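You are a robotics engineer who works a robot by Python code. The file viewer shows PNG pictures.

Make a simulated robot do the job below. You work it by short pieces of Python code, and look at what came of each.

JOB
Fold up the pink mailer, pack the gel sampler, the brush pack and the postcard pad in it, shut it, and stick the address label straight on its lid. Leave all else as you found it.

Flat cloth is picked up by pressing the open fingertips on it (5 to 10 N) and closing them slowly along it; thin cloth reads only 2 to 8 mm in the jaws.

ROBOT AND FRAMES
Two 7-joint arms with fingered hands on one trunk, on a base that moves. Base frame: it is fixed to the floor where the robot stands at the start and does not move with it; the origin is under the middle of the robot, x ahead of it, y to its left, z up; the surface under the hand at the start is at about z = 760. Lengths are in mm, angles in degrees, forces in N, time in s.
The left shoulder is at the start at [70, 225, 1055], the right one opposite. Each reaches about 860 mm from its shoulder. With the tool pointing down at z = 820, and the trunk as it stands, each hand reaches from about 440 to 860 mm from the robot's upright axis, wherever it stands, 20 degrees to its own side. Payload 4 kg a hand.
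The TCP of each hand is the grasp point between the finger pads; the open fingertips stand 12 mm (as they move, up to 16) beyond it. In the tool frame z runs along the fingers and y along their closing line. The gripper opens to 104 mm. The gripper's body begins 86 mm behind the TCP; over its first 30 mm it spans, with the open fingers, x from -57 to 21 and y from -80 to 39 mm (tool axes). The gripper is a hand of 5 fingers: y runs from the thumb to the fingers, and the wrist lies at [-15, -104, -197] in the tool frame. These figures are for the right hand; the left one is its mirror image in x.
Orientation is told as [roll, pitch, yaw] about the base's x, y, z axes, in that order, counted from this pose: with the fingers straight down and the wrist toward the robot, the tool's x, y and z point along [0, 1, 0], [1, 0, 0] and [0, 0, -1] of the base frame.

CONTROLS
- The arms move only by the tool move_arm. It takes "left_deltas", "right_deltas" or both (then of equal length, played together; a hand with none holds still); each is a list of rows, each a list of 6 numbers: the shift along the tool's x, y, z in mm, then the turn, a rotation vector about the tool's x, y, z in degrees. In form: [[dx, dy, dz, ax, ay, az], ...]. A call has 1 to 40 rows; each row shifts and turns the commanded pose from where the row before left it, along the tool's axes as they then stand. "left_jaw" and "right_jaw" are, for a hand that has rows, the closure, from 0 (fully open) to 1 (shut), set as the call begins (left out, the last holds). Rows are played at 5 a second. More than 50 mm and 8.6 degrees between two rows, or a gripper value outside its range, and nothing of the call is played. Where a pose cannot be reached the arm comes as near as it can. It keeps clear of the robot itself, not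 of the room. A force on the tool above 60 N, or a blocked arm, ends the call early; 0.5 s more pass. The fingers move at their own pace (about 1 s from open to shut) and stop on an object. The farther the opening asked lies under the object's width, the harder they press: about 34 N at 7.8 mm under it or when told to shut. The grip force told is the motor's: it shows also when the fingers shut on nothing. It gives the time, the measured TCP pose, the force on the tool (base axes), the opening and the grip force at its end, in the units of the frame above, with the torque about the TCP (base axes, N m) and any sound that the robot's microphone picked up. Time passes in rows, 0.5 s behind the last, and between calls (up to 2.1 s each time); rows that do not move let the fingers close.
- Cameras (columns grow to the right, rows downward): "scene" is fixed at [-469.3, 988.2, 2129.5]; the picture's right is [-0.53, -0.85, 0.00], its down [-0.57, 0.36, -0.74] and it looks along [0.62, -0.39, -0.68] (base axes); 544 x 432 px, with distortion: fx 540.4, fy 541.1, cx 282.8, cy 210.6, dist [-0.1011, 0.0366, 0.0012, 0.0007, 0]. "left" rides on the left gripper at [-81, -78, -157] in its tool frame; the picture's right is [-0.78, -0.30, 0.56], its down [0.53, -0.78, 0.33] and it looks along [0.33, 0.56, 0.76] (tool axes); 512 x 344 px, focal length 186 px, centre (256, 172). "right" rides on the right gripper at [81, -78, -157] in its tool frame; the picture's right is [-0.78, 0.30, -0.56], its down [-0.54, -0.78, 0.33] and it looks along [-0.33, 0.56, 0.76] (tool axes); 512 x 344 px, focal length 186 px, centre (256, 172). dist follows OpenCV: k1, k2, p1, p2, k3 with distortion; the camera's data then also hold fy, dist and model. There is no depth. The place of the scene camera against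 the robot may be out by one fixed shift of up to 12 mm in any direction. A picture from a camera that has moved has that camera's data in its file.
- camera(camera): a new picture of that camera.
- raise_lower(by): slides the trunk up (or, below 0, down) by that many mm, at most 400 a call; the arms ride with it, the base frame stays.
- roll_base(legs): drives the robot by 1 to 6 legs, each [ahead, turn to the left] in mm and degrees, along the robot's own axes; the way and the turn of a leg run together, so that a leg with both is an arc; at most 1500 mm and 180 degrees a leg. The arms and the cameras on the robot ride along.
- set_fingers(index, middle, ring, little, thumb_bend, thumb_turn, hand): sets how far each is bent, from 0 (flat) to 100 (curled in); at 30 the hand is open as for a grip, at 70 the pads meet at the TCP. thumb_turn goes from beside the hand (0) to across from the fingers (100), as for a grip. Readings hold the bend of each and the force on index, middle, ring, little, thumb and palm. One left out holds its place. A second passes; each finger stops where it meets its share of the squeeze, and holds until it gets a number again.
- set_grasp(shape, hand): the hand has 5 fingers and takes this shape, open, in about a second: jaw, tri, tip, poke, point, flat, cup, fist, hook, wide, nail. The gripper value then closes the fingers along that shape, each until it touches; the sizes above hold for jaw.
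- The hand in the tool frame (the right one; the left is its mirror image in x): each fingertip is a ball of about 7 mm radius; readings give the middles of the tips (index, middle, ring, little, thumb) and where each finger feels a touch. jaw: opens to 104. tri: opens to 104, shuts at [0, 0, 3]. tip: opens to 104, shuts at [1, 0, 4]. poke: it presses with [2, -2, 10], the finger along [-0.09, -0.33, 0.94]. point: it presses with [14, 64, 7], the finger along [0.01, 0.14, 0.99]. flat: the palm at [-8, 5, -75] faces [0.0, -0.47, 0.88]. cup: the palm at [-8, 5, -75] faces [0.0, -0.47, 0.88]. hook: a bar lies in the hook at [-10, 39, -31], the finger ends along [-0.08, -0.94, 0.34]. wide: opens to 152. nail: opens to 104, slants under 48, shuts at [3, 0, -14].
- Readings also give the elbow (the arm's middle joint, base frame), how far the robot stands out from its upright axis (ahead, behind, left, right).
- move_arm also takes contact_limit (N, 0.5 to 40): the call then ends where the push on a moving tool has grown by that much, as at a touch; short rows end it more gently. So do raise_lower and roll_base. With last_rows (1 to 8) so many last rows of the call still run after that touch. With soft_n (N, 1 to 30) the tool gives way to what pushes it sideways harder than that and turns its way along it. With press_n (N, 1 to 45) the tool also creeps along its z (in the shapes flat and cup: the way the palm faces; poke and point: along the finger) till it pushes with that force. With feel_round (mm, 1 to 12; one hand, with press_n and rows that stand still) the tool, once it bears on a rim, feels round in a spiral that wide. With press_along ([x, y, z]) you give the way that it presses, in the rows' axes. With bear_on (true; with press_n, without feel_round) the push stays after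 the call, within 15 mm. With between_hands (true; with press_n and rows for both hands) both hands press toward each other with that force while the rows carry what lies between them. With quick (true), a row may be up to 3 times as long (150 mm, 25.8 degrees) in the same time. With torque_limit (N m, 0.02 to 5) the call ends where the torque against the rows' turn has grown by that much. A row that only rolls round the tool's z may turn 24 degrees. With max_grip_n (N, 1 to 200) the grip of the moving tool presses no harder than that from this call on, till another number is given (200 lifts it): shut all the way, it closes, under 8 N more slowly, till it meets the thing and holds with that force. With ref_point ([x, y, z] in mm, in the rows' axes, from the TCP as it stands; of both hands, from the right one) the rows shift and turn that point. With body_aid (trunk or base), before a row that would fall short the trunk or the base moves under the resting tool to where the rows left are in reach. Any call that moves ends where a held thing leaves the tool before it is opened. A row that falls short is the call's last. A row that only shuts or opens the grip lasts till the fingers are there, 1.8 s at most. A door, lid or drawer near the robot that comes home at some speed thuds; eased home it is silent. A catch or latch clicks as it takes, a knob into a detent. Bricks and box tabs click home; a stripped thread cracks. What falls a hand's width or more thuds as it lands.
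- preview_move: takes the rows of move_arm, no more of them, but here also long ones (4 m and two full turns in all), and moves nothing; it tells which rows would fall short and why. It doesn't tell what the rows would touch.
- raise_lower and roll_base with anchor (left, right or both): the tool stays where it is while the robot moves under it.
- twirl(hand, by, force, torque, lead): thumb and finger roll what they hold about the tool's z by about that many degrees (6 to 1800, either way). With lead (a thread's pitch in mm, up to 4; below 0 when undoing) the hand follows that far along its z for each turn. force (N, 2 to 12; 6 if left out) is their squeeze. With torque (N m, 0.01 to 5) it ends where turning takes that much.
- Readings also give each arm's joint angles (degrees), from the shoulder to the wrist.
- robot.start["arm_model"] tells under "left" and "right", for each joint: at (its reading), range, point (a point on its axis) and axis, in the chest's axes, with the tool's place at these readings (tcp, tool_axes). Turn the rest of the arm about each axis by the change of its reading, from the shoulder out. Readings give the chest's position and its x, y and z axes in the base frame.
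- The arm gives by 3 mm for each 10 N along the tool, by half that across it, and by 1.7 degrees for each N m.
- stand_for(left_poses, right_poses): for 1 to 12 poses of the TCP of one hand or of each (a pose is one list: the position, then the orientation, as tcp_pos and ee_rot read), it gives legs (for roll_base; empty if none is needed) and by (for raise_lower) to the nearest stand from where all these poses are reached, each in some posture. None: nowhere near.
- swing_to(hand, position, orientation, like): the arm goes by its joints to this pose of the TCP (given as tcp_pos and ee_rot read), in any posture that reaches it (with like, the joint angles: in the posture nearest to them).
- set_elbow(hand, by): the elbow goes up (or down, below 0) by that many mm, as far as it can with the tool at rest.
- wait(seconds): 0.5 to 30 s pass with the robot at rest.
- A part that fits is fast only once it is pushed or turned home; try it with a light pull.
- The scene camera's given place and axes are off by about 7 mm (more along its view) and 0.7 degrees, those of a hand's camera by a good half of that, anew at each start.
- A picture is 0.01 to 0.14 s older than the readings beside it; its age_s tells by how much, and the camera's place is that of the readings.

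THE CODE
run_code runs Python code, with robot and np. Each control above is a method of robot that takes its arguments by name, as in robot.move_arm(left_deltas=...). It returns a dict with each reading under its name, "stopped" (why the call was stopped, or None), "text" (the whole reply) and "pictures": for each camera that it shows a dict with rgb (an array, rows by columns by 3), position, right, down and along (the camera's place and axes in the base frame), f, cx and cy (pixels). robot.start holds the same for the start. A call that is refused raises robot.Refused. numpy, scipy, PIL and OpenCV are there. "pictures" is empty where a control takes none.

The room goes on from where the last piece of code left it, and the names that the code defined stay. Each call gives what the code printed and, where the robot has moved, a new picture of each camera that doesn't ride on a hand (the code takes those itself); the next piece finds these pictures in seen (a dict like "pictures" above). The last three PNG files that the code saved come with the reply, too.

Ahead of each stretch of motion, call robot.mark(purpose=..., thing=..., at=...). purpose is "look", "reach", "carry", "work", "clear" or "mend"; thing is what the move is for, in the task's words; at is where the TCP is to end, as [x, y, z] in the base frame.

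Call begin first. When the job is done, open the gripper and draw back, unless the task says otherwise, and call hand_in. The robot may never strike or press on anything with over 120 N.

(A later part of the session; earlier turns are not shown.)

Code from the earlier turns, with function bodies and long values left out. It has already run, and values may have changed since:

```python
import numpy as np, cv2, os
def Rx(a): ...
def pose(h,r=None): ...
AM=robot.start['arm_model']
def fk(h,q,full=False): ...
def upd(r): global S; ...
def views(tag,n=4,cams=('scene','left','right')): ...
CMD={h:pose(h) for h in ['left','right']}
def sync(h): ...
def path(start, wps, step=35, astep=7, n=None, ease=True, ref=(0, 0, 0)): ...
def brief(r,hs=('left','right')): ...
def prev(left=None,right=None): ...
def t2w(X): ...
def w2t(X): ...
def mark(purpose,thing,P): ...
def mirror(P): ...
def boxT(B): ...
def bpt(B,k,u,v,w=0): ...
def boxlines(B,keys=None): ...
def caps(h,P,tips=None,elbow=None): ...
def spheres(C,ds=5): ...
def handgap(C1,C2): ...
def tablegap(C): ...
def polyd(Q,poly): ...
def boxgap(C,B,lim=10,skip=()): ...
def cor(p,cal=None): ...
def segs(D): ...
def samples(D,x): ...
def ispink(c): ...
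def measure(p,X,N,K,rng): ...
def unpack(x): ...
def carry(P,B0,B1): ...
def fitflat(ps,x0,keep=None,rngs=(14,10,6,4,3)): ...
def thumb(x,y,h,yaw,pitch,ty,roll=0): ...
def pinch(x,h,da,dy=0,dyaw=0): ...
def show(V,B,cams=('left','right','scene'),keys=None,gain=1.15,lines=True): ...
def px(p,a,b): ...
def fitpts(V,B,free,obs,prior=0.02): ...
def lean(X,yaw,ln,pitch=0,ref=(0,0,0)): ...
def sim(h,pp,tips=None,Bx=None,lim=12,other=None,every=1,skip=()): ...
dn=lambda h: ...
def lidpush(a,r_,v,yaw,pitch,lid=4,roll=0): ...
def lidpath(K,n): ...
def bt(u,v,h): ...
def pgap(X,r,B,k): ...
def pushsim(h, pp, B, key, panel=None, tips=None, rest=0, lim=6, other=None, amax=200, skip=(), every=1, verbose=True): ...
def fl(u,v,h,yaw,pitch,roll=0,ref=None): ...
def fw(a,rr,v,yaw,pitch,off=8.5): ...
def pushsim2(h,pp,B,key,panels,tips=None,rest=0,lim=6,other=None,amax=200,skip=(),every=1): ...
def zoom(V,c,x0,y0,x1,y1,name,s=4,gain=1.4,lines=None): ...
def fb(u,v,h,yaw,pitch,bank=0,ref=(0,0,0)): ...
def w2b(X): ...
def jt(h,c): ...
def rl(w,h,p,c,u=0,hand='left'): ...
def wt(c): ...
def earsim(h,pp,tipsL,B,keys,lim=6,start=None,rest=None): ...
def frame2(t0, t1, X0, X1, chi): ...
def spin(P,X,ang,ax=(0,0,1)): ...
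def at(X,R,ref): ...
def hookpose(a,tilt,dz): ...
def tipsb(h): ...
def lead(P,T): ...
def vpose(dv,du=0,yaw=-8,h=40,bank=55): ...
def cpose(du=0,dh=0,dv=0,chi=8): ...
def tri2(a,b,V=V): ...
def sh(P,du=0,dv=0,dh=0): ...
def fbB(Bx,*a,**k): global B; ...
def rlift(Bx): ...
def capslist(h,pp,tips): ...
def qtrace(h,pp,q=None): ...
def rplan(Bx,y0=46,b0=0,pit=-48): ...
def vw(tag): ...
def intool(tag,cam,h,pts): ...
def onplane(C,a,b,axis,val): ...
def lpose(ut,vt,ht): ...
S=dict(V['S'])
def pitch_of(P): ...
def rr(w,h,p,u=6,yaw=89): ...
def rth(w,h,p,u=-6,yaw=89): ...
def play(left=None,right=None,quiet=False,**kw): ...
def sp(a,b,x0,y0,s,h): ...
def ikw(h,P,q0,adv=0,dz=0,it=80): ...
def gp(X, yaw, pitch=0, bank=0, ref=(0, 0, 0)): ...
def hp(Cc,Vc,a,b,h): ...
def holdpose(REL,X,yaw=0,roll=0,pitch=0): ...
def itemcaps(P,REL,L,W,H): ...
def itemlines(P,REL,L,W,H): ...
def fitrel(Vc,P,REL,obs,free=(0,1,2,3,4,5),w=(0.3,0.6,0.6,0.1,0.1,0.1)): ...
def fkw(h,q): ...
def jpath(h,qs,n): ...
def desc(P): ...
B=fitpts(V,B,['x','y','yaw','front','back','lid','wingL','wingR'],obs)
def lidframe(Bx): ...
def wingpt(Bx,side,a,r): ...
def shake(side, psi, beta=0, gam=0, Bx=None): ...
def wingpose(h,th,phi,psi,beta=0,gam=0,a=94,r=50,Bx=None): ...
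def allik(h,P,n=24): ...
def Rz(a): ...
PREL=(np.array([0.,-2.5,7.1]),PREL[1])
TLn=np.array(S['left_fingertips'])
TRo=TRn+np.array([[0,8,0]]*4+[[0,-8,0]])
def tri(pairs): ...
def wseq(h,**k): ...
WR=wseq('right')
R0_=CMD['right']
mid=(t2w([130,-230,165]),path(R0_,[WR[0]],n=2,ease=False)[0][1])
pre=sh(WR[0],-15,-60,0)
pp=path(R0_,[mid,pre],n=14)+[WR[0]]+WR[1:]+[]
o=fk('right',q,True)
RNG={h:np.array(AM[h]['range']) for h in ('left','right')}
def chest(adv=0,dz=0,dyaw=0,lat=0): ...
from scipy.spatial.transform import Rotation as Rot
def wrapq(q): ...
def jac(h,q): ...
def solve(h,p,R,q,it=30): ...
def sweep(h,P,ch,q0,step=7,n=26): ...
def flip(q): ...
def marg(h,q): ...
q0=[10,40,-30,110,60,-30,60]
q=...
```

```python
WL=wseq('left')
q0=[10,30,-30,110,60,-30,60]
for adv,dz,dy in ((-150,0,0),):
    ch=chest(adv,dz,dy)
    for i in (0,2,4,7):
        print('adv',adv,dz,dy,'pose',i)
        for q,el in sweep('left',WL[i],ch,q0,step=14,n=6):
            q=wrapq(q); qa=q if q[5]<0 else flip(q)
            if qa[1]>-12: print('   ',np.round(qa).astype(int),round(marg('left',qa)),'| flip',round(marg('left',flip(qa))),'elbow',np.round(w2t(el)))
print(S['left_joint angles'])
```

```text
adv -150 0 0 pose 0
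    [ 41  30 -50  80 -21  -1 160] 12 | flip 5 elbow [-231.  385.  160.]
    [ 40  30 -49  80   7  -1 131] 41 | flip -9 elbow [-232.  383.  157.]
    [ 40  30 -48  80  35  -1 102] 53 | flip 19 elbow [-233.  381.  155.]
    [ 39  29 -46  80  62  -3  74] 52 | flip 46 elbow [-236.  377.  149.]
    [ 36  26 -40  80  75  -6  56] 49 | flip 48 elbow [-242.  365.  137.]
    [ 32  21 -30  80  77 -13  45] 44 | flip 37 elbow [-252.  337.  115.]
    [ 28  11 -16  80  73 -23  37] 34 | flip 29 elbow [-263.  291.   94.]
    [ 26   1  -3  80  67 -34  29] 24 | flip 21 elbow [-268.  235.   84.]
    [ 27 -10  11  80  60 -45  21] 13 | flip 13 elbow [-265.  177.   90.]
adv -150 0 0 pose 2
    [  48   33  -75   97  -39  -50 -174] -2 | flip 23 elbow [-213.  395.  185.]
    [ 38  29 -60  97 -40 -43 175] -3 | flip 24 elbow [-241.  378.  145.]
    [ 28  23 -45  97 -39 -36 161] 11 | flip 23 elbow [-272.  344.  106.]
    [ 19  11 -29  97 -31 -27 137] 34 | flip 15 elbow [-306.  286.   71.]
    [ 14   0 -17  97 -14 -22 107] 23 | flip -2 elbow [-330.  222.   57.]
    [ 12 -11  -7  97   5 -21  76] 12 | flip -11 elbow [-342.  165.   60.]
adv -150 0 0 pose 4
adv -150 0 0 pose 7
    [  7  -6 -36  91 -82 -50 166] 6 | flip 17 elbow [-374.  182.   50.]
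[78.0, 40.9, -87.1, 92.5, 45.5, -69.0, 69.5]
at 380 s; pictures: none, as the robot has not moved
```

```python
def best(h,P,ch,br,q0,ymin=None):
    L=sweep(h,P,ch,q0,step=10,n=14); out=[]
    for q,el in L:
        q=wrapq(q); qa=q if q[5]*br>0 else flip(q)
        out.append((marg(h,qa),qa,w2t(el)))
    if not out: return None
    return max(out,key=lambda t:t[0])
for adv,dz,dy in ((-150,0,0),(-150,0,-10),(-150,0,-18),(-200,0,-10),(-150,-60,-10),(-110,0,-12)):
    ch=chest(adv,dz,dy,lat=-adv*np.sin(np.radians(-dy/2)))
    print('adv',adv,dz,dy)
    for h,Wq in (('left',WL),('right',WR)):
        for i in (0,4,7):
            s=''
            for br in (1,-1):
                b=best(h,Wq[i],ch,br,[20,30,-45,100,100,40,0])
                s+=' | none' if b is None else ' | %d %s el %s'%(b[0],np.round(b[1]).astype(int).tolist(),np.round(b[2]).astype(int).tolist())
            print('  ',h[0],i,s)
```

```text
adv -150 0 0
   l 0  | 59 [59, 37, -81, 80, 104, 18, 54] el [-196, 416, 232] | 52 [40, 30, -48, 80, 34, -1, 102] el [-233, 381, 155]
   l 4  | 33 [37, 10, -64, 90, 130, 76, -9] el [-224, 271, 117] | 17 [76, 11, -113, 90, -12, -98, -155] el [-115, 278, 285]
   l 7  | 34 [29, 11, -67, 91, 121, 78, -3] el [-267, 277, 88] | 12 [60, 13, -106, 91, -28, -100, -159] el [-152, 288, 203]
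   r 0  | 54 [66, 52, -93, 72, 56, 28, 114] el [-224, -468, 282] | 52 [29, 30, -12, 72, 111, -33, 13] el [-267, -380, 129]
   r 4  | 32 [13, 16, -25, 104, 131, 46, -27] el [-332, -304, 66] | 29 [10, 7, -16, 104, -49, -37, 142] el [-350, -253, 52]
   r 7  | 38 [3, 18, -27, 105, 117, 44, -13] el [-389, -316, 57] | 22 [68, 39, -117, 105, -31, -93, -148] el [-179, -412, 261]
adv -150 0 -10
   l 0  | 49 [52, 51, -75, 90, 114, 22, 44] el [-175, 436, 237] | 54 [26, 36, -31, 90, 29, -6, 104] el [-229, 387, 133]
   l 4  | 36 [26, 13, -48, 98, 123, 75, -15] el [-230, 262, 86] | 17 [14, -2, -28, 98, -70, -56, 154] el [-302, 189, 56]
   l 7  | 36 [17, 14, -52, 97, 114, 75, -7] el [-276, 271, 66] | 8 [56, 23, -102, 97, -31, -106, -161] el [-122, 294, 193]
   r 0  | 46 [72, 36, -100, 58, 50, 31, 124] el [-233, -435, 282] | 42 [41, 20, -21, 58, 113, -37, 6] el [-267, -355, 146]
   r 4  | 31 [20, 9, -31, 96, 131, 40, -29] el [-346, -278, 70] | 25 [82, 26, -121, 96, -18, -81, -147] el [-189, -391, 320]
   r 7  | 41 [15, 19, -42, 98, 120, 46, -9] el [-385, -326, 70] | 24 [73, 27, -122, 98, -27, -87, -144] el [-205, -396, 273]
adv -150 0 -18
   l 0  | 47 [51, 62, -78, 96, 117, 30, 46] el [-148, 447, 265] | 47 [14, 40, -18, 96, 21, -7, 111] el [-225, 393, 126]
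   l 4  | 36 [22, 19, -44, 104, 123, 79, -15] el [-209, 274, 85] | 17 [10, 2, -24, 104, -69, -59, 154] el [-288, 202, 51]
   l 7  | 34 [7, 12, -37, 102, 107, 71, -11] el [-296, 257, 50] | 7 [-3, -7, -18, 102, -88, -48, 165] el [-377, 175, 45]
   r 0  | 36 [73, 21, -103, 43, 42, 36, 135] el [-240, -393, 277] | 35 [51, 12, -34, 43, 127, -39, -5] el [-264, -344, 182]
   r 4  | 31 [30, 9, -45, 89, 133, 42, -20] el [-343, -297, 94] | 22 [85, 14, -125, 89, -15, -76, -143] el [-211, -368, 333]
   r 7  | 40 [26, 18, -57, 91, 124, 48, -3] el [-378, -336, 91] | 23 [70, 20, -116, 92, -30, -79, -148] el [-248, -391, 254]
adv -200 0 -10
   l 0  | 65 [52, 43, -69, 77, 98, 14, 58] el [-206, 407, 222] | 58 [37, 35, -41, 76, 106, 0, 32] el [-235, 378, 161]
   l 4  | 34 [31, 11, -46, 88, 125, 69, -13] el [-254, 249, 101] | 18 [79, 19, -116, 88, -7, -96, -150] el [-120, 267, 305]
   l 7  | 36 [29, 16, -59, 89, 123, 78, -1] el [-266, 278, 96] | 13 [65, 20, -109, 89, -20, -101, -153] el [-147, 276, 231]
   r 0  | 31 [73, 23, -105, 34, 44, 40, 139] el [-240, -370, 277] | 31 [54, 14, -25, 34, 125, -42, -9] el [-259, -330, 198]
   r 4  | 31 [32, 12, -40, 84, 132, 43, -17] el [-343, -301, 104] | 26 [83, 21, -121, 84, -16, -73, -145] el [-226, -366, 321]
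   r 7  | 39 [28, 21, -52, 88, 125, 49, -1] el [-376, -339, 100] | 25 [75, 23, -122, 88, -24, -80, -142] el [-241, -374, 279]
adv -150 -60 -10
   l 0  | 36 [80, 54, -105, 96, 127, 31, 48] el [-148, 446, 270] | 47 [26, 33, -22, 96, 41, -18, 89] el [-225, 375, 68]
   l 4  | 35 [31, 14, -47, 104, 129, 79, -24] el [-207, 260, 40] | 22 [23, 6, -37, 104, -58, -70, 149] el [-246, 222, 16]
   l 7  | 35 [21, 14, -51, 106, 119, 79, -17] el [-257, 273, 14] | 18 [6, -2, -31, 106, -74, -58, 153] el [-345, 195, -14]
   r 0  | 42 [80, 39, -104, 66, 54, 27, 124] el [-238, -452, 263] | 46 [46, 28, -33, 66, 118, -29, 17] el [-266, -398, 119]
   r 4  | 22 [24, 9, -31, 103, 142, 47, -39] el [-324, -285, 21] | 31 [24, 9, -31, 103, -38, -47, 141] el [-324, -285, 21]
   r 7  | 33 [12, 12, -31, 106, 131, 43, -30] el [-391, -288, -2] | 25 [7, 2, -22, 106, -48, -34, 138] el [-407, -234, -13]
adv -110 0 -12
   l 0  | 43 [62, 58, -94, 100, 119, 35, 46] el [-127, 454, 282] | 43 [16, 39, -25, 100, 7, -8, 125] el [-219, 403, 126]
   l 4  | 35 [21, 16, -49, 106, 121, 79, -17] el [-205, 273, 77] | 19 [7, -1, -29, 106, -72, -58, 153] el [-291, 196, 47]
   l 7  | 35 [12, 16, -53, 105, 111, 80, -8] el [-254, 283, 60] | 6 [-8, -9, -23, 105, -92, -46, 165] el [-384, 166, 48]
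   r 0  | 52 [68, 40, -94, 69, 49, 26, 119] el [-231, -461, 273] | 46 [36, 23, -25, 69, 114, -33, 11] el [-268, -378, 134]
   r 4  | 32 [15, 9, -33, 103, 131, 41, -31] el [-342, -281, 60] | 24 [82, 25, -122, 103, -20, -86, -147] el [-163, -403, 320]
   r 7  | 40 [11, 20, -44, 104, 119, 47, -10] el [-381, -331, 65] | 22 [72, 27, -124, 104, -29, -92, -146] el [-181, -406, 268]
at 380 s; pictures: none, as the robot has not moved
```

```python
def tuckpt(phi,th,r,v=0,Bx=None):
    Bx=Bx or B
    bk=np.radians(Bx['back']); u0=69+72.4*np.cos(bk); h0=1+72.4*np.sin(bk)
    f=np.radians(phi); t=np.radians(phi+th)
    return u0-134*np.sin(f)-r*np.sin(t), v, h0+134*np.cos(f)+r*np.cos(t)
def tuckpose(h,phi,th,pitch,r=53,v=0,bank=0):
    u,v,hh=tuckpt(phi,th,r,v); return fb(u,v,hh,0,pitch,bank,ref=(0,0,3))
ch=chest(-150)
for h in ('left','right'):
    for phi,th,pt in ((0,0,-25),(0,45,-42),(0,90,-60),(-5,130,-75)):
        Pq=tuckpose(h,phi,th,pt); print(h,th,desc(Pq))
        for q,el in sweep(h,Pq,ch,[50,30,-70,80,60,-40,60],step=14,n=6):
            q=wrapq(q); qa=q if q[5]<0 else flip(q); e=w2t(el)
            if qa[1]>-8 and -120<qa[2]<-20: print('     ',np.round(qa).astype(int),round(marg(h,qa)),'| flip',round(marg(h,flip(qa))),'elbow',np.round(e))
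```

```text
left 0 ([204, -76, 262], 'z', [0.42, 0.0, -0.91], 'yawY 1')
      [ 112   -3 -118   72   54  -59   96] 20 | flip 20 elbow [-122.  195.  487.]
      [ 103    0 -105   72   44  -67   88] 23 | flip 23 elbow [-107.  214.  442.]
      [ 94   1 -91  72  33 -73  80] 24 | flip 17 elbow [-100.  221.  393.]
      [ 84   0 -77  72  22 -78  71] 23 | flip 6 elbow [-101.  215.  343.]
      [ 75  -3 -63  72  10 -81  61] 20 | flip -6 elbow [-110.  198.  296.]
left 45 ([166, -77, 246], 'z', [0.67, 0.01, -0.74], 'yawY 1')
      [  97    3 -107   88   17  -81  105] 26 | flip 1 elbow [-101.  230.  407.]
      [ 85   5 -93  88   6 -83  92] 28 | flip -10 elbow [-101.  241.  344.]
      [ 73   4 -79  88  -5 -83  80] 27 | flip -11 elbow [-112.  236.  281.]
      [ 62   0 -65  88 -16 -81  67] 23 | flip 0 elbow [-135.  216.  223.]
      [ 51  -6 -52  88 -26 -76  54] 17 | flip 10 elbow [-169.  179.  175.]
left 90 ([149, -77, 208], 'z', [0.87, 0.01, -0.5], 'yawY 1')
      [  81    3 -108   88  -16  -91  108] 24 | flip 0 elbow [-104.  228.  316.]
      [ 70   5 -94  88 -28 -86  97] 28 | flip 12 elbow [-121.  240.  256.]
      [ 58   4 -80  88 -38 -79  86] 27 | flip 22 elbow [-148.  237.  199.]
      [ 46   1 -67  88 -49 -71  76] 24 | flip 24 elbow [-186.  218.  150.]
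      [ 35  -6 -53  88 -58 -60  67] 17 | flip 17 elbow [-231.  182.  112.]
left 130 ([170, -77, 177], 'z', [0.97, 0.01, -0.26], 'yawY 1')
      [  76   -3 -118   72  -30  -93  121] 20 | flip 14 elbow [-114.  197.  282.]
      [  67    0 -104   72  -44  -87  113] 23 | flip 23 elbow [-129.  215.  237.]
      [ 57   2 -90  72 -56 -79 106] 25 | flip 25 elbow [-152.  221.  194.]
      [ 48   0 -76  72 -68 -70 101] 23 | flip 23 elbow [-182.  214.  154.]
      [ 39  -3 -63  72 -80 -60  98] 20 | flip 20 elbow [-217.  196.  122.]
right 0 ([204, -76, 262], 'z', [0.42, 0.0, -0.91], 'yawY 1')
      [ 111   26 -115   93   42  -57   91] 32 | flip 26 elbow [-136. -347.  472.]
      [ 101   29 -101   93   38  -63   82] 46 | flip 22 elbow [-130. -361.  425.]
      [ 91  30 -87  93  33 -69  74] 46 | flip 17 elbow [-127. -363.  377.]
      [ 81  28 -73  93  27 -74  65] 41 | flip 11 elbow [-126. -356.  329.]
      [ 71  24 -59  93  21 -78  55] 37 | flip 5 elbow [-129. -337.  282.]
      [ 62  18 -46  93  13 -81  45] 34 | flip -3 elbow [-135. -306.  237.]
      [ 55   9 -32  93   4 -82  33] 32 | flip -12 elbow [-146. -259.  198.]
right 45 ([166, -77, 246], 'z', [0.67, 0.01, -0.74], 'yawY 1')
      [ 102   31 -114  109   10  -72  108] 33 | flip -6 elbow [-136. -372.  427.]
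      [  91   34 -100  109    7  -74   97] 35 | flip -9 elbow [-138. -386.  374.]
      [ 80  34 -86 109   3 -75  86] 35 | flip -13 elbow [-144. -388.  322.]
      [ 68  33 -72 109  -1 -75  75] 35 | flip -15 elbow [-154. -380.  270.]
      [ 57  28 -59 109  -5 -74  64] 35 | flip -11 elbow [-167. -360.  219.]
      [ 47  21 -45 109 -10 -73  51] 35 | flip -6 elbow [-185. -324.  169.]
      [ 38  10 -32 109 -14 -70  36] 33 | flip -2 elbow [-209. -268.  126.]
right 90 ([149, -77, 208], 'z', [0.87, 0.01, -0.5], 'yawY 1')
      [  84   32 -111  109  -24  -84  112] 31 | flip 8 elbow [-135. -375.  334.]
      [ 73  34 -98 109 -29 -80 103] 35 | flip 13 elbow [-153. -387.  284.]
      [ 61  34 -84 109 -34 -74  94] 35 | flip 18 elbow [-174. -388.  237.]
      [ 50  32 -70 109 -38 -68  85] 35 | flip 22 elbow [-198. -378.  189.]
      [ 39  27 -56 109 -41 -61  76] 35 | flip 25 elbow [-226. -355.  144.]
      [ 29  19 -43 109 -43 -53  64] 35 | flip 27 elbow [-259. -316.  103.]
      [ 21   9 -30 109 -43 -43  50] 32 | flip 27 elbow [-294. -259.   71.]
right 130 ([170, -77, 177], 'z', [0.97, 0.01, -0.26], 'yawY 1')
      [  77   25 -118   93  -42  -90  125] 25 | flip 25 elbow [-127. -343.  295.]
      [  68   29 -104   93  -50  -83  118] 32 | flip 32 elbow [-149. -359.  253.]
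      [ 58  30 -91  93 -57 -76 112] 39 | flip 39 elbow [-173. -365.  213.]
      [ 47  29 -77  93 -64 -67 107] 48 | flip 48 elbow [-201. -360.  173.]
      [ 37  25 -62  93 -71 -58 103] 48 | flip 48 elbow [-231. -344.  134.]
      [ 28  20 -49  93 -79 -48 100] 43 | flip 43 elbow [-262. -316.  100.]
      [ 21  11 -36  93 -88 -36  98] 34 | flip 34 elbow [-295. -274.   73.]
      [  15    1  -23   93 -100  -24   99] 24 | flip 24 elbow [-323. -220.   58.]
at 380 s; pictures: none, as the robot has not moved
```

```python
Lb=pose('left'); Rb=pose('right')
ppl=[sh(Lb,-d,0,0) for d in range(0,151,30)]; ppr=[sh(Rb,-d,0,0) for d in range(0,151,30)]
for P_ in ppl: print(boxgap(caps('left',P_,TLn),B,30),end=' ; ')
for P_ in ppr: print(boxgap(caps('right',P_,TRo),B,30),end=' ; ')
mark('carry','postcard pad',ppl[-1])
r=robot.roll_base(legs=[[-150,0]]); upd(r); sync('left'); sync('right'); brief(r)
print(S['robot x, y, heading'],S['chest position'])
```

```text
;  ;  ;  ;  ;  ; lid/f1p:22.7 lid/f1:25 lid/f0p:25.5 lid/f0:27.8 lid/f2p:28.8 ;  ;  ;  ;  ;  ; t 381.3 stopped None
  left tcp [725.9 174.3 857.4] T [140.7 208.   97.1] err [0. 0. 0.] 0.0 F [-0.2  0.7  0. ] w 46.6 ff [8.8, 4.5, 2.0, 0.0, 14.9, 0.1] q [78, 41, -87, 92, 46, -69, 70]
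  right tcp [ 662.9 -160.9  888.2] T [-18.6 -93.6 127.9] err [0. 0. 0.] 0.0 F [-0.2  0.3  0.3] w 42.2 ff [0.1, 0.0, 0.0, 0.0, 0.0, 0.0] q [76, 27, -90, 122, 32, -112, 79]
   left_touch [[-7.1, 25.3, 4.2], [11.0, 26.0, 3.6], [26.2, 24.9, 3.9], None, [0.1, -28.6, 3.2]]
[175.8, -211.8, 17.8] [174.8, -211.2, 1133.7]
at 381 s; pictures: scene
```

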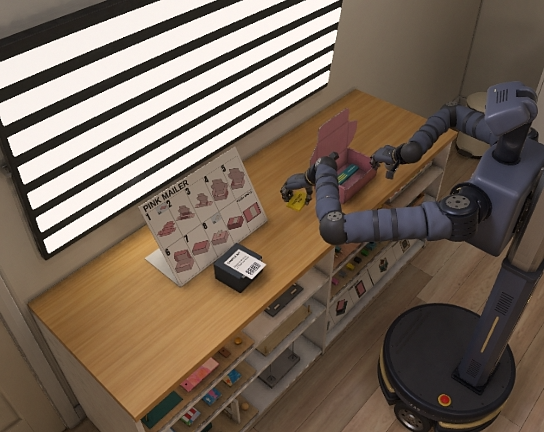

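```python
l0=CMD['left']; r0=CMD['right']
wl=[holdpose(PREL,[112,120,100],5,0,-2),holdpose(PREL,[110,20,103],1,0,-3),holdpose(PREL,[130,-58,95],1,0,-3),holdpose(PREL,[138,-75,62],1,0,-3)]
pl=path(l0,wl,n=14)
RW=gp([30,-290,215],0,-25,0)
pr=path(r0,[gp([0,-200,160],0,-15,-8),RW],n=10)+[RW]*4
for a,b in zip(pl,pr):
    Ca=caps('left',a,TLn); Cb=caps('right',b,TRo)
    print(np.round(w2t(a[0])),boxgap(Ca,B,14),'| item',boxgap(itemcaps(a,PREL,84,54,10),B,14),'| hands',handgap(Ca,Cb))
r=prev(pl,pr)
```

```text
[138. 198.  99.]  | item  | hands (np.float64(149.3), 'cam', 'cam')
[132. 179. 101.]  | item  | hands (np.float64(146.2), 'cam', 'cam')
[125. 155. 104.]  | item  | hands (np.float64(142.8), 'cam', 'cam')
[117. 131. 107.]  | item  | hands (np.float64(140.2), 'cam', 'cam')
[111. 108. 108.]  | item  | hands (np.float64(139.2), 'cam', 'cam')
[109.  83. 109.]  | item  | hands (np.float64(138.3), 'cam', 'cam')
[109.  57. 110.]  | item  | hands (np.float64(138.9), 'cam', 'cam')
[111.  31. 110.]  | item  | hands (np.float64(140.7), 'cam', 'cam')
[114.   6. 110.]  | item  | hands (np.float64(140.3), 'cam', 'cam')
[120. -21. 108.]  | item  | hands (np.float64(136.0), 'cam', 'cam')
[127. -45. 105.]  | item  | hands (np.float64(114.7), 'cam', 'palm')
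[134. -62.  99.]  | item  | hands (np.float64(100.4), 'cam', 'palm')
[138. -72.  81.]  | item  | hands (np.float64(93.5), 'cam', 'f0p')
[140. -75.  69.]  | item  | hands (np.float64(91.4), 'cam', 'f0')
preview 14 rows: every row is in reach
left fingertips at the last pose, as now bent (base frame): [[840.0, -93.0, 826.0], [834.0, -76.0, 826.0], [828.0, -62.0, 830.0], [820.0, -48.0, 842.0], [777.0, -107.0, 823.0]]
right fingertips at the last pose, as now bent (base frame): [[794.0, -320.0, 983.0], [799.0, -336.0, 982.0], [803.0, -353.0, 986.0], [804.0, -367.0, 998.0], [745.0, -341.0, 959.0]]
at 381 s; pictures: scene
```

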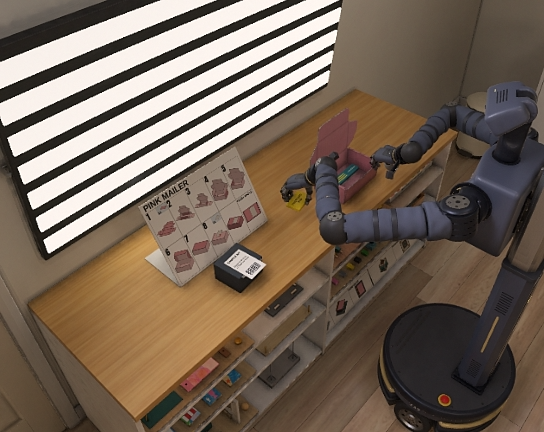

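```python
mark('carry','postcard pad',pl[-1])
r=play(pl,pr)
V=views('v63',3,('left','right','scene'))
show(V,B,lines=True)
```

```text
t 384.6 stopped None
  left tcp [810.7 -96.2 828.7] T [141.7 -75.5  68.4] err [ 1.7 -0.5 -0.8] 0.3 F [ 0.2 -1.1 -0.5] w 46.6 ff [8.7, 4.5, 1.8, 0.1, 14.7, 0.0] q [75, 1, -89, 69, 37, -72, 77]
  right tcp [ 769.3 -334.   974.4] T [  31.8 -290.4  214.1] err [ 1.8 -0.4 -0.9] 0.2 F [-0.3 -0.5 -0.7] w 42.2 ff [0.0, 0.1, 0.1, 0.1, 0.0, 0.0] q [74, 80, -78, 133, 28, -57, 72]
   left_touch [[-5.6, 25.9, 4.0], [11.5, 24.6, 3.6], [27.0, 24.5, 5.1], None, [-0.2, -29.4, 3.3]]
   left joints allow a turn about the tool's z of [100.0, -50.0]
   right joints allow a turn about the tool's z of [100.0, -230.0]
at 385 s; pictures: scene, a.png, b.png, c.png
```

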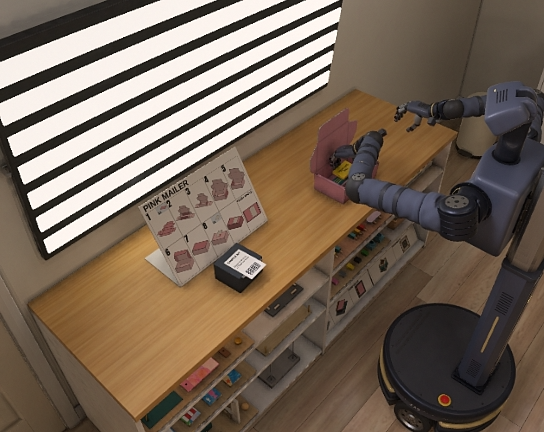

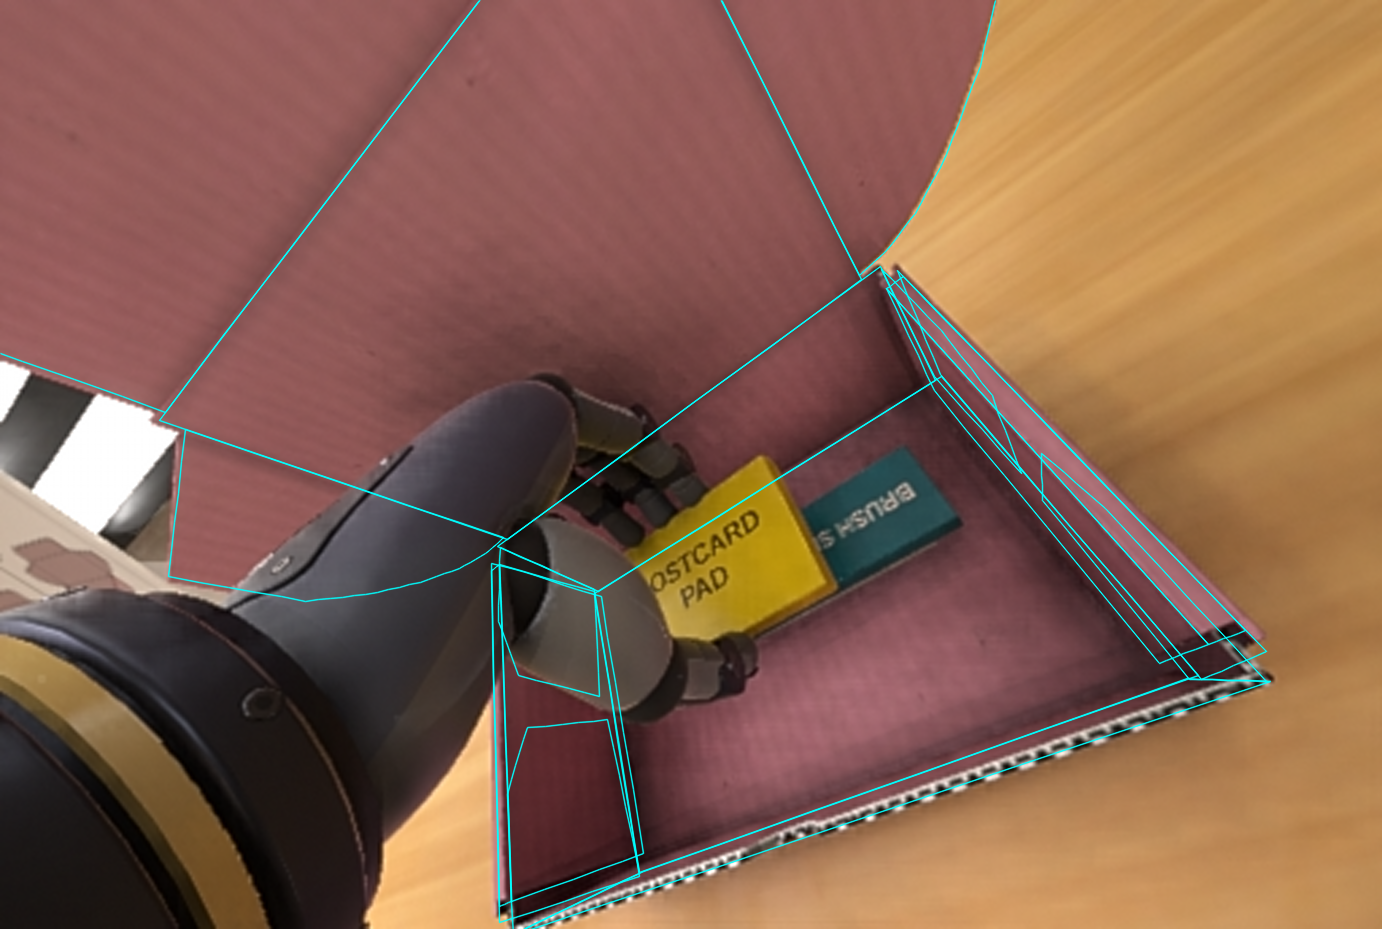

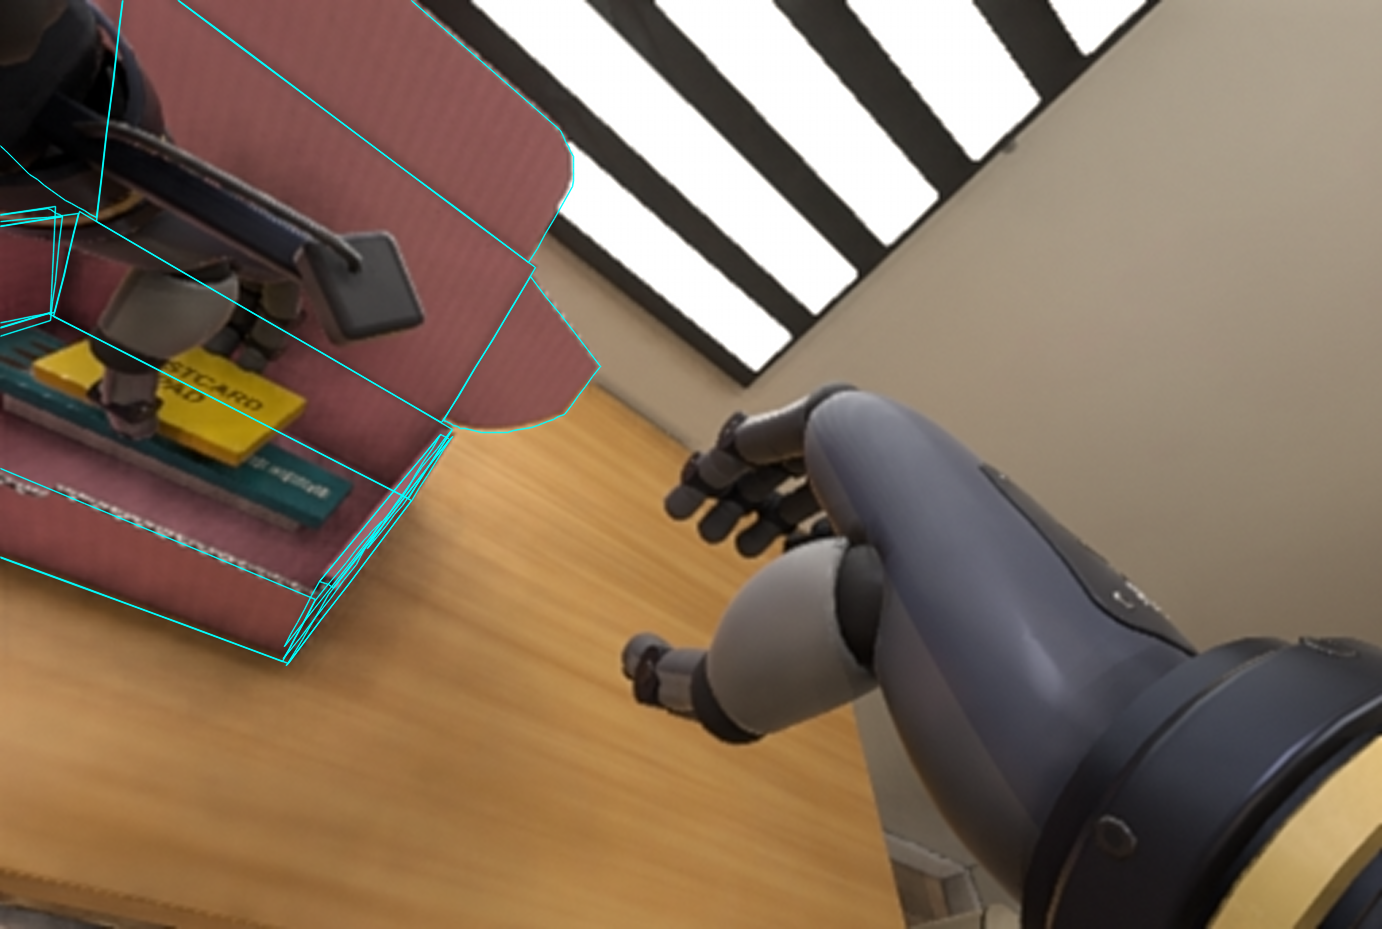

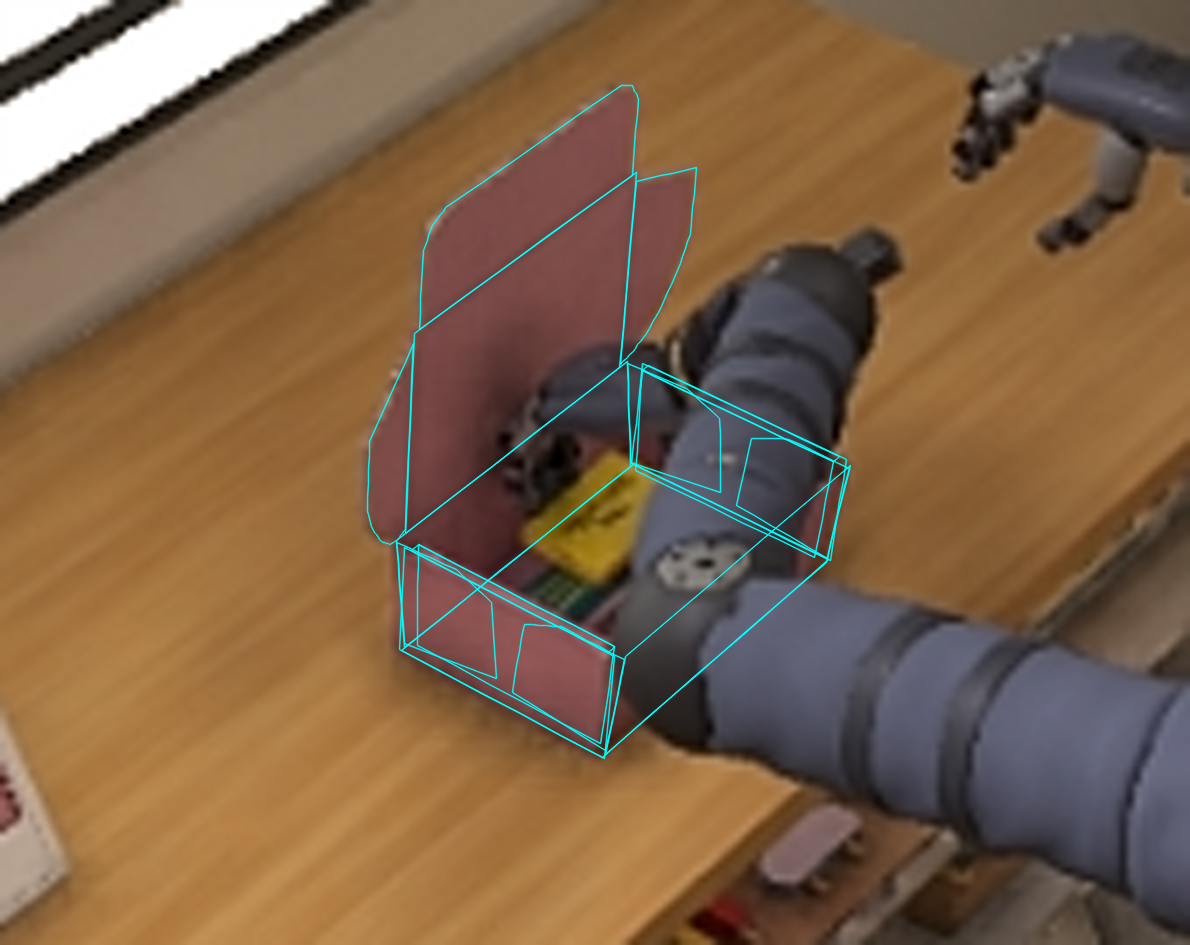

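```python
l0=CMD['left']
Pe=holdpose(PREL,[138,-75,30],1,0,-1.5)
pl=path(l0,[Pe],n=8,ease=False)
mark('carry','postcard pad',Pe)
r=play(pl,None,contact_limit=2.5)
V=views('v64',3,('left','right','scene'))
show(V,B,cams=('left','right'),lines=False)
```

```text
t 386.7 stopped stopped in row 8 (left hand): the force on the tool changed by as much as was asked; the commanded pose now lies on the row's line, as far along as the tool got
  left tcp [811.3 -96.1 805.6] T [142.3 -75.6  45.3] err [ 2.1 -0.6  8.1] 0.3 F [-0.4  0.3  1. ] w 46.5 ff [8.0, 5.0, 3.2, 0.0, 15.2, 0.0] q [74, 0, -90, 65, 37, -70, 76]
  right tcp [ 769.1 -334.1  974.4] T [  31.6 -290.4  214.1] err [ 1.6 -0.4 -0.9] 0.2 F [-0.4  0.8  0.1] w 42.2 ff [0.0, 0.1, 0.1, 0.0, 0.1, 0.1] q [74, 80, -79, 133, 28, -57, 72]
   left_touch [[-6.0, 24.3, 3.4], [10.6, 24.8, 4.0], [27.5, 25.3, 3.2], None, [-1.5, -29.7, 2.9]]
   left joints allow a turn about the tool's z of [90.0, -40.0]
   stopped in row 8 (left hand) the force on the tool changed by as much as was asked; the commanded pose now lies on the row's line, as far along as the tool got
at 387 s; pictures: scene, a.png, b.png
```

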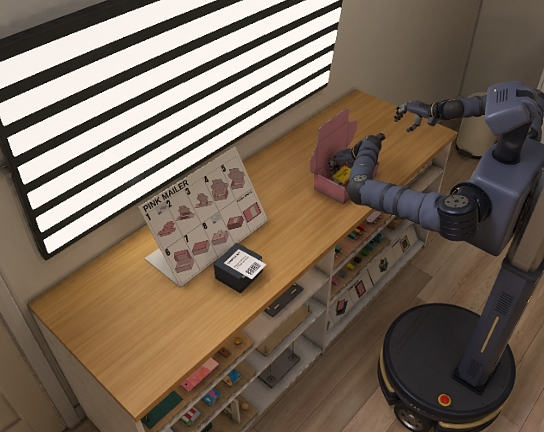

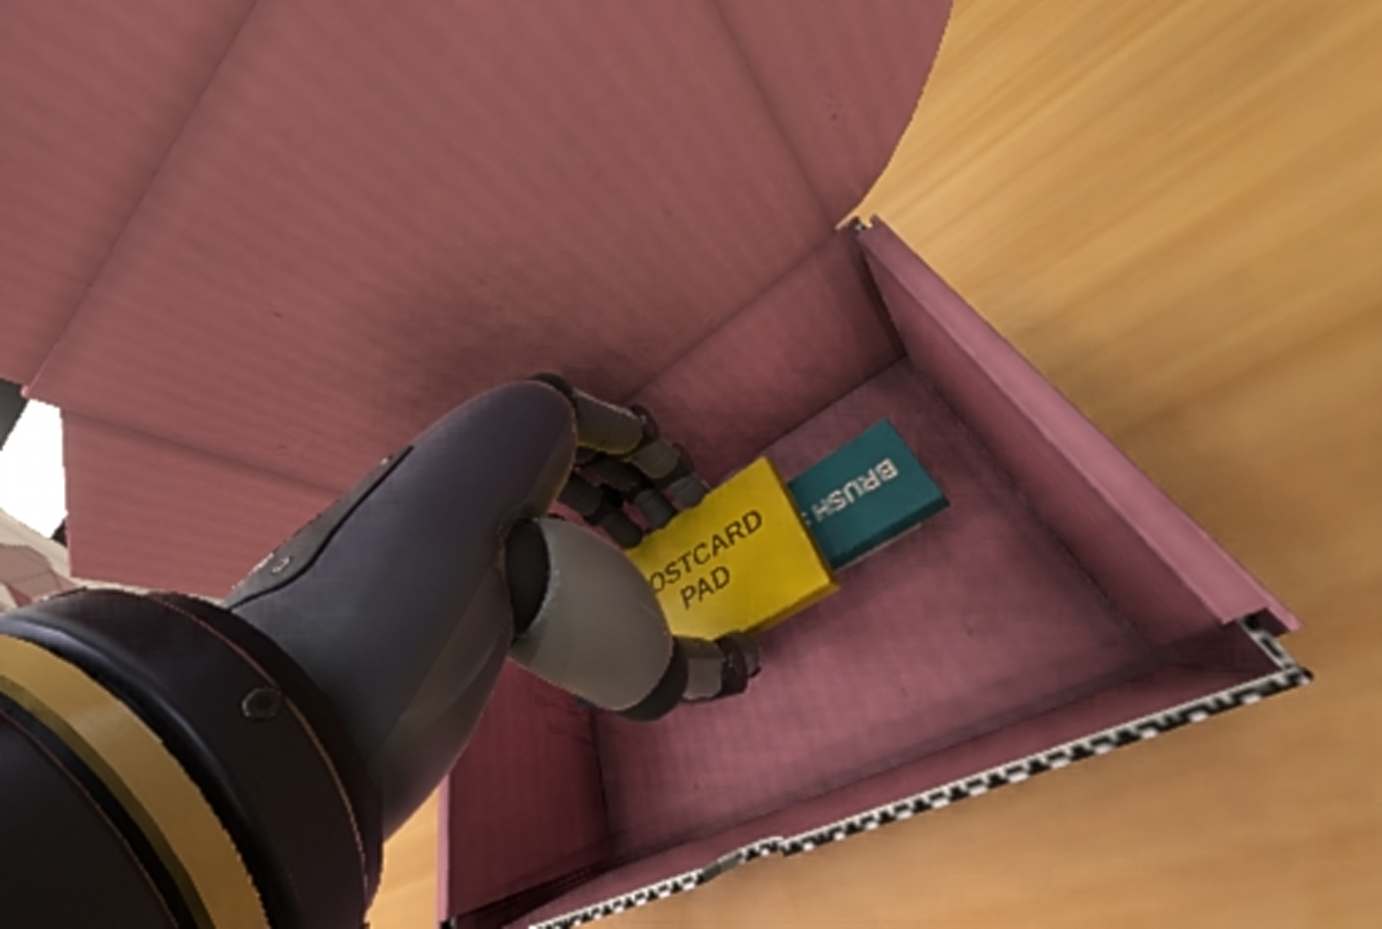

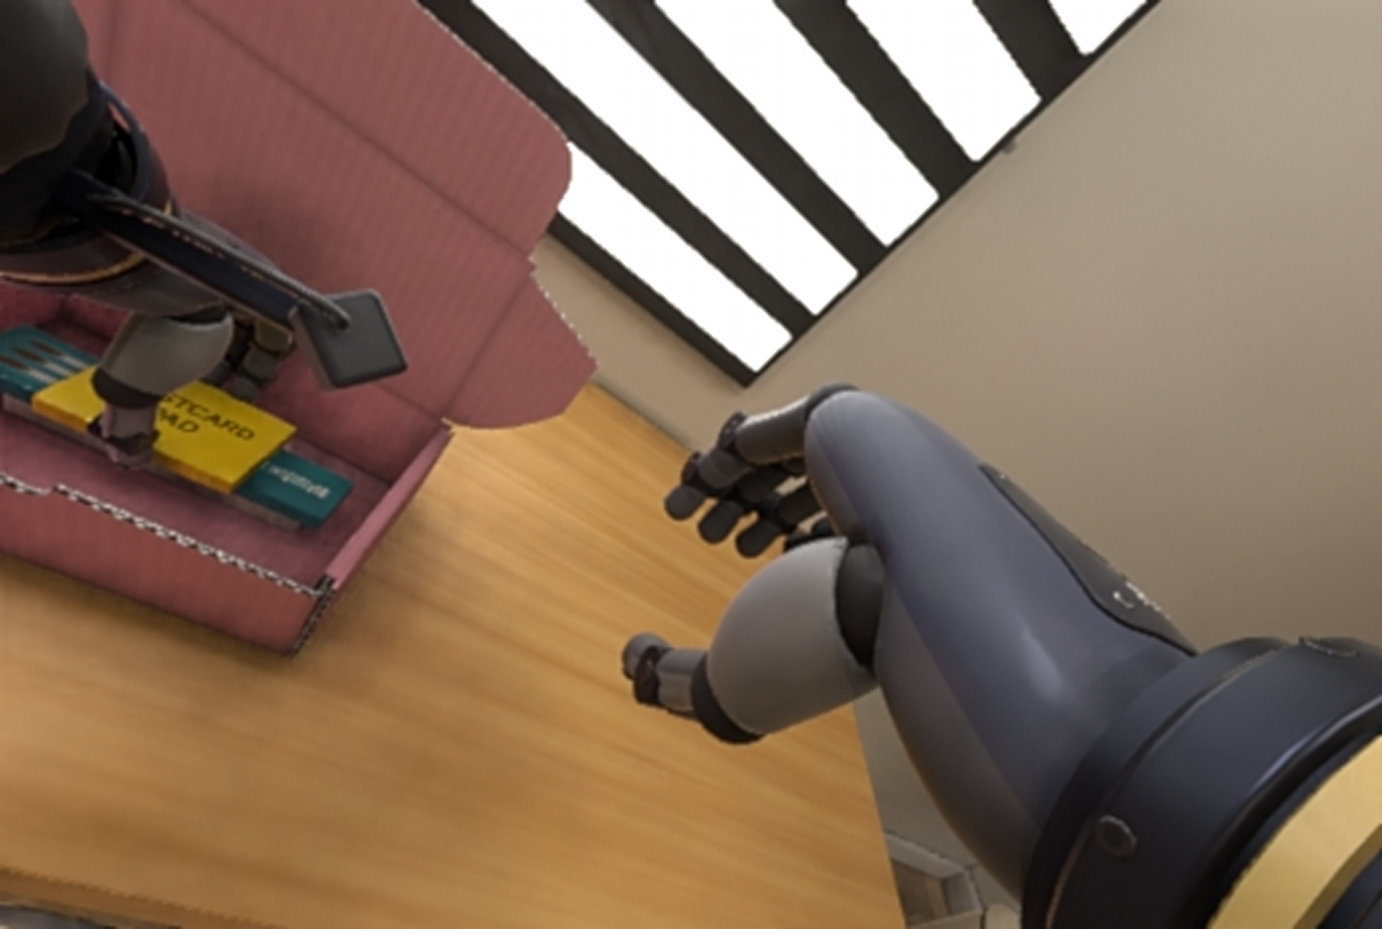

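```python
l0=CMD['left']; r0=CMD['right']; print(desc(l0),desc(r0))
ql=np.array(S['left_joint angles'])
L1=sh(l0,0,0,20); L2_=fb(0,8,118,0,-6); L3=fb(-35,80,150,-8,-20,8)
q1=ikw('left',L2_,ql)[0]; q3=ikw('left',L3,q1)[0]
WLp=wingpose('left',17,0,62)[0]; LPRE=(WLp[0]-WLp[1][:,2]*55,WLp[1])
qe=ikw('left',LPRE,[55,40,-78,85,100,18,60])[0]
LM=(t2w([95,150,165]),LPRE[1]); qm=ikw('left',LM,qe)[0]
print(q1,q3,qm,qe,desc(LPRE))
jp=jpath('left',[q3,qm,qe],14)
print(type(jp),len(jp))
pl=[l0,l0,l0]+path(l0,[L1,L2_,L3],n=9)+jp
Tp=tuckpose('right',0,0,-25); RPRE=sh(Tp,0,0,48)
pr=[r0]*10+path(r0,[sh(Tp,-90,-90,55),RPRE],n=len(pl)-10)
TLo=TLn+np.array([[0,7,0]]*4+[[0,-7,0]])
for a,b in zip(pl,pr):
    Ca=caps('left',a,TLo); Cb=caps('right',b,TRo)
    print(np.round(w2t(a[0])),boxgap(Ca,B,16),'| R',np.round(w2t(b[0])),boxgap(Cb,B,16),'| hands',round(handgap(Ca,Cb)[0]))
r=prev(pl,pr)
```

```text
([142, -76, 45], 'z', [0.04, 0.0, -1.0], 'yawY 1') ([32, -290, 214], 'z', [0.42, 0.0, -0.91], 'yawY 0')
[ 77.7   4.  -86.1  78.1  35.6 -79.2  77.7] [ 74.7  19.6 -86.2 105.3  18.9 -84.6  74.2] [ 44.5  56.5 -74.7 107.8 123.3  30.3  29.6] [ 51.8  46.3 -77.1  94.2 124.5  26.4  31. ] ([162, 125, 164], 'z', [0.48, -0.88, 0.0], 'yawY 29')
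<class 'list'> 14
[142. -76.  45.] back/f1p:11.6 back/f1:12.7 back/f0:13.2 back/f0p:13.7 back/f2:14.5 back/f2p:14.5 lid/f1p:8.8 lid/f2p:10.4 lid/f0p:10.9 lid/f1:11.1 lid/f2:12.7 lid/f0:13.2 | R [  32. -290.  214.]  | hands 92
[142. -76.  45.] back/f1p:11.6 back/f1:12.7 back/f0:13.2 back/f0p:13.7 back/f2:14.5 back/f2p:14.5 lid/f1p:8.8 lid/f2p:10.4 lid/f0p:10.9 lid/f1:11.1 lid/f2:12.7 lid/f0:13.2 | R [  32. -290.  214.]  | hands 92
[142. -76.  45.] back/f1p:11.6 back/f1:12.7 back/f0:13.2 back/f0p:13.7 back/f2:14.5 back/f2p:14.5 lid/f1p:8.8 lid/f2p:10.4 lid/f0p:10.9 lid/f1:11.1 lid/f2:12.7 lid/f0:13.2 | R [  32. -290.  214.]  | hands 92
[142. -76.  54.] back/f0:14.4 back/f1:14.4 back/f2:16 lid/f1p:8.9 lid/f2p:10.5 lid/f0p:11 lid/f1:11.2 lid/f2:12.8 lid/f0:13.3 | R [  32. -290.  214.]  | hands 91
[142. -75.  73.] lid/f1p:9.9 lid/f2p:11.5 lid/f0p:12 lid/f1:12.2 lid/f2:13.8 lid/f0:14.3 | R [  32. -290.  214.]  | hands 91
[136. -73.  97.]  | R [  32. -290.  214.]  | hands 91
[127. -70. 116.]  | R [  32. -290.  214.]  | hands 90
[119. -63. 128.]  | R [  32. -290.  214.]  | hands 95
[111. -48. 139.]  | R [  32. -290.  214.]  | hands 87
[102. -28. 146.]  | R [  32. -290.  214.]  | hands 87
[ 94.  -8. 150.]  | R [  34. -285.  222.]  | hands 94
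[ 90.   2. 150.]  | R [  40. -273.  238.]  | hands 100
Traceback (most recent call last):
  File "code265", line 16, in <module>
    Ca=caps('left',a,TLo); Cb=caps('right',b,TRo)
  File "code11", line 13, in caps
    p,R=P;C=[(n,p+R@(a*m),p+R@(b*m),r) for n,a,b,r in C]
    ^^^
ValueError: too many values to unpack (expected 2)
at 387 s; pictures: none, as the robot has not moved
```

```python
print(jp[0]); print(fkw('left',q3))
```

```text
[ 71.6  23.5 -85.  105.5  25.6 -75.8  70.8]
(array([738.6, -36.9, 910.3]), array([[-0.2,  0.9,  0.3],
       [ 1. ,  0.1,  0.2],
       [ 0.1,  0.3, -0.9]]))
at 387 s; pictures: none, as the robot has not moved
```

```python
jp=[fkw('left',q) for q in jpath('left',[q3,qm,qe],15)]
pl=[l0,l0,l0]+path(l0,[L1,L2_,L3],n=9)+jp
pr=[r0]*11+path(r0,[sh(Tp,-85,-90,55),RPRE],n=len(pl)-11)
for a,b in list(zip(pl,pr))[9:]:
    Ca=caps('left',a,TLo); Cb=caps('right',b,TRo)
    print(np.round(w2t(a[0])),boxgap(Ca,B,22),'| R',np.round(w2t(b[0])),boxgap(Cb,B,22),'| hands',round(handgap(Ca,Cb)[0]))
r=prev(pl,pr)
```

```text
[102. -28. 146.]  | R [  32. -290.  214.]  | hands 87
[ 94.  -8. 150.]  | R [  32. -290.  214.]  | hands 96
[ 90.   2. 150.]  | R [  35. -285.  222.]  | hands 102
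[ 75.   3. 116.]  | R [  41. -274.  237.]  | hands 120
[40.  0. 73.] front/f0:15.1 front/f1:19.5 earFL/f3:0.6 earFL/f2:11.5 sideL/f3:0.3 sideL/f2:14.8 spineL/f3:-3.1 spineL/f2:7.2 innerL/f3:-1.6 innerL/f2:6.3 | R [  50. -260.  255.]  | hands 155
[ 3. -6. 58.] front/f3:-7.9 front/f2:-7.4 front/f1:-6.8 front/f0:1.6 front/f2p:3.8 front/f3p:3.9 front/f1p:4.2 front/f0p:11.8 earFL/f3:-4.7 earFL/f3p:1.8 earFL/f2p:10.8 earFL/f2:12.6 sideL/f3:-2.6 sideL/f3p:-0.5 sideL/f2p:12.1 sideL/f2:15.2 sideL/palm:20.9 spineL/f3:-6.3 spineL/f3p:-1.7 spineL/f2p:5.6 spineL/f2:7.8 spineL/palm:21.3 spineL/f1p:21.6 innerL/f3:-4.9 innerL/f3p:1.1 innerL/f2p:5.3 innerL/f2:7.1 innerL/f1p:21.3 | R [  60. -246.  272.]  | hands 192
[-12.  -6.  72.] front/f3:-0.8 front/f2:0.1 front/f3p:0.9 front/f2p:1.5 front/f1:9.4 front/f1p:11.9 front/f0:20.1 earFL/f3:0.7 earFL/f3p:2.5 earFL/f2p:8.9 earFL/f2:11.2 sideL/f3p:2.1 sideL/f3:3.6 sideL/f2p:11.1 sideL/f2:13.5 spineL/f3p:5.4 spineL/f3:7.6 spineL/f2p:8.2 spineL/f2:10.5 innerL/f2p:8.3 innerL/f3p:9 innerL/f3:9.7 innerL/f2:10.6 | R [  70. -232.  286.]  | hands 225
[-9.  4. 97.] front/f3:3.8 front/f2:7.6 front/f2p:17.5 front/f1:18.5 front/f3p:19.1 earFL/f3:5.6 earFL/f2:15.1 earFL/f2p:19.7 earFL/f3p:20.1 sideL/f3:8.5 sideL/f2:16.4 sideL/f3p:17.1 sideL/f2p:17.6 spineL/f3:12.3 spineL/f2:16 spineL/f2p:18 spineL/f3p:18.8 innerL/f3:13.9 innerL/f2:16.5 innerL/f2p:20.1 | R [  81. -217.  298.]  | hands 254
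[  7.  24. 121.] front/f3:14.4 front/f2:19.4 earFL/f3:15.8 sideL/f3:12.7 sideL/f2:21 spineL/f3:14 spineL/f2:20.1 innerL/f3:18.9 innerL/f2:21 | R [  92. -203.  307.]  | hands 255
[ 28.  49. 141.]  | R [ 103. -188.  314.]  | hands 261
[ 49.  77. 154.]  | R [ 115. -173.  317.]  | hands 272
[ 66. 103. 162.]  | R [ 127. -158.  317.]  | hands 281
[ 79. 124. 165.]  | R [ 140. -143.  317.]  | hands 280
[ 88. 139. 166.]  | R [ 154. -127.  317.]  | hands 276
[ 93. 147. 166.]  | R [ 169. -111.  316.]  | hands 271
[ 98. 150. 164.]  | R [185. -96. 314.]  | hands 262
[139. 136. 162.]  | R [197. -83. 312.]  | hands 232
[162. 125. 164.]  | R [204. -76. 310.]  | hands 212
preview 27 rows: every row is in reach
left fingertips at the last pose, as now bent (base frame): [[792.0, 120.0, 929.0], [792.0, 120.0, 912.0], [788.0, 122.0, 896.0], [777.0, 128.0, 880.0], [746.0, 74.0, 924.0]]
right fingertips at the last pose, as now bent (base frame): [[895.0, -64.0, 1079.0], [899.0, -81.0, 1078.0], [903.0, -97.0, 1082.0], [905.0, -111.0, 1094.0], [845.0, -86.0, 1055.0]]
at 387 s; pictures: scene
```

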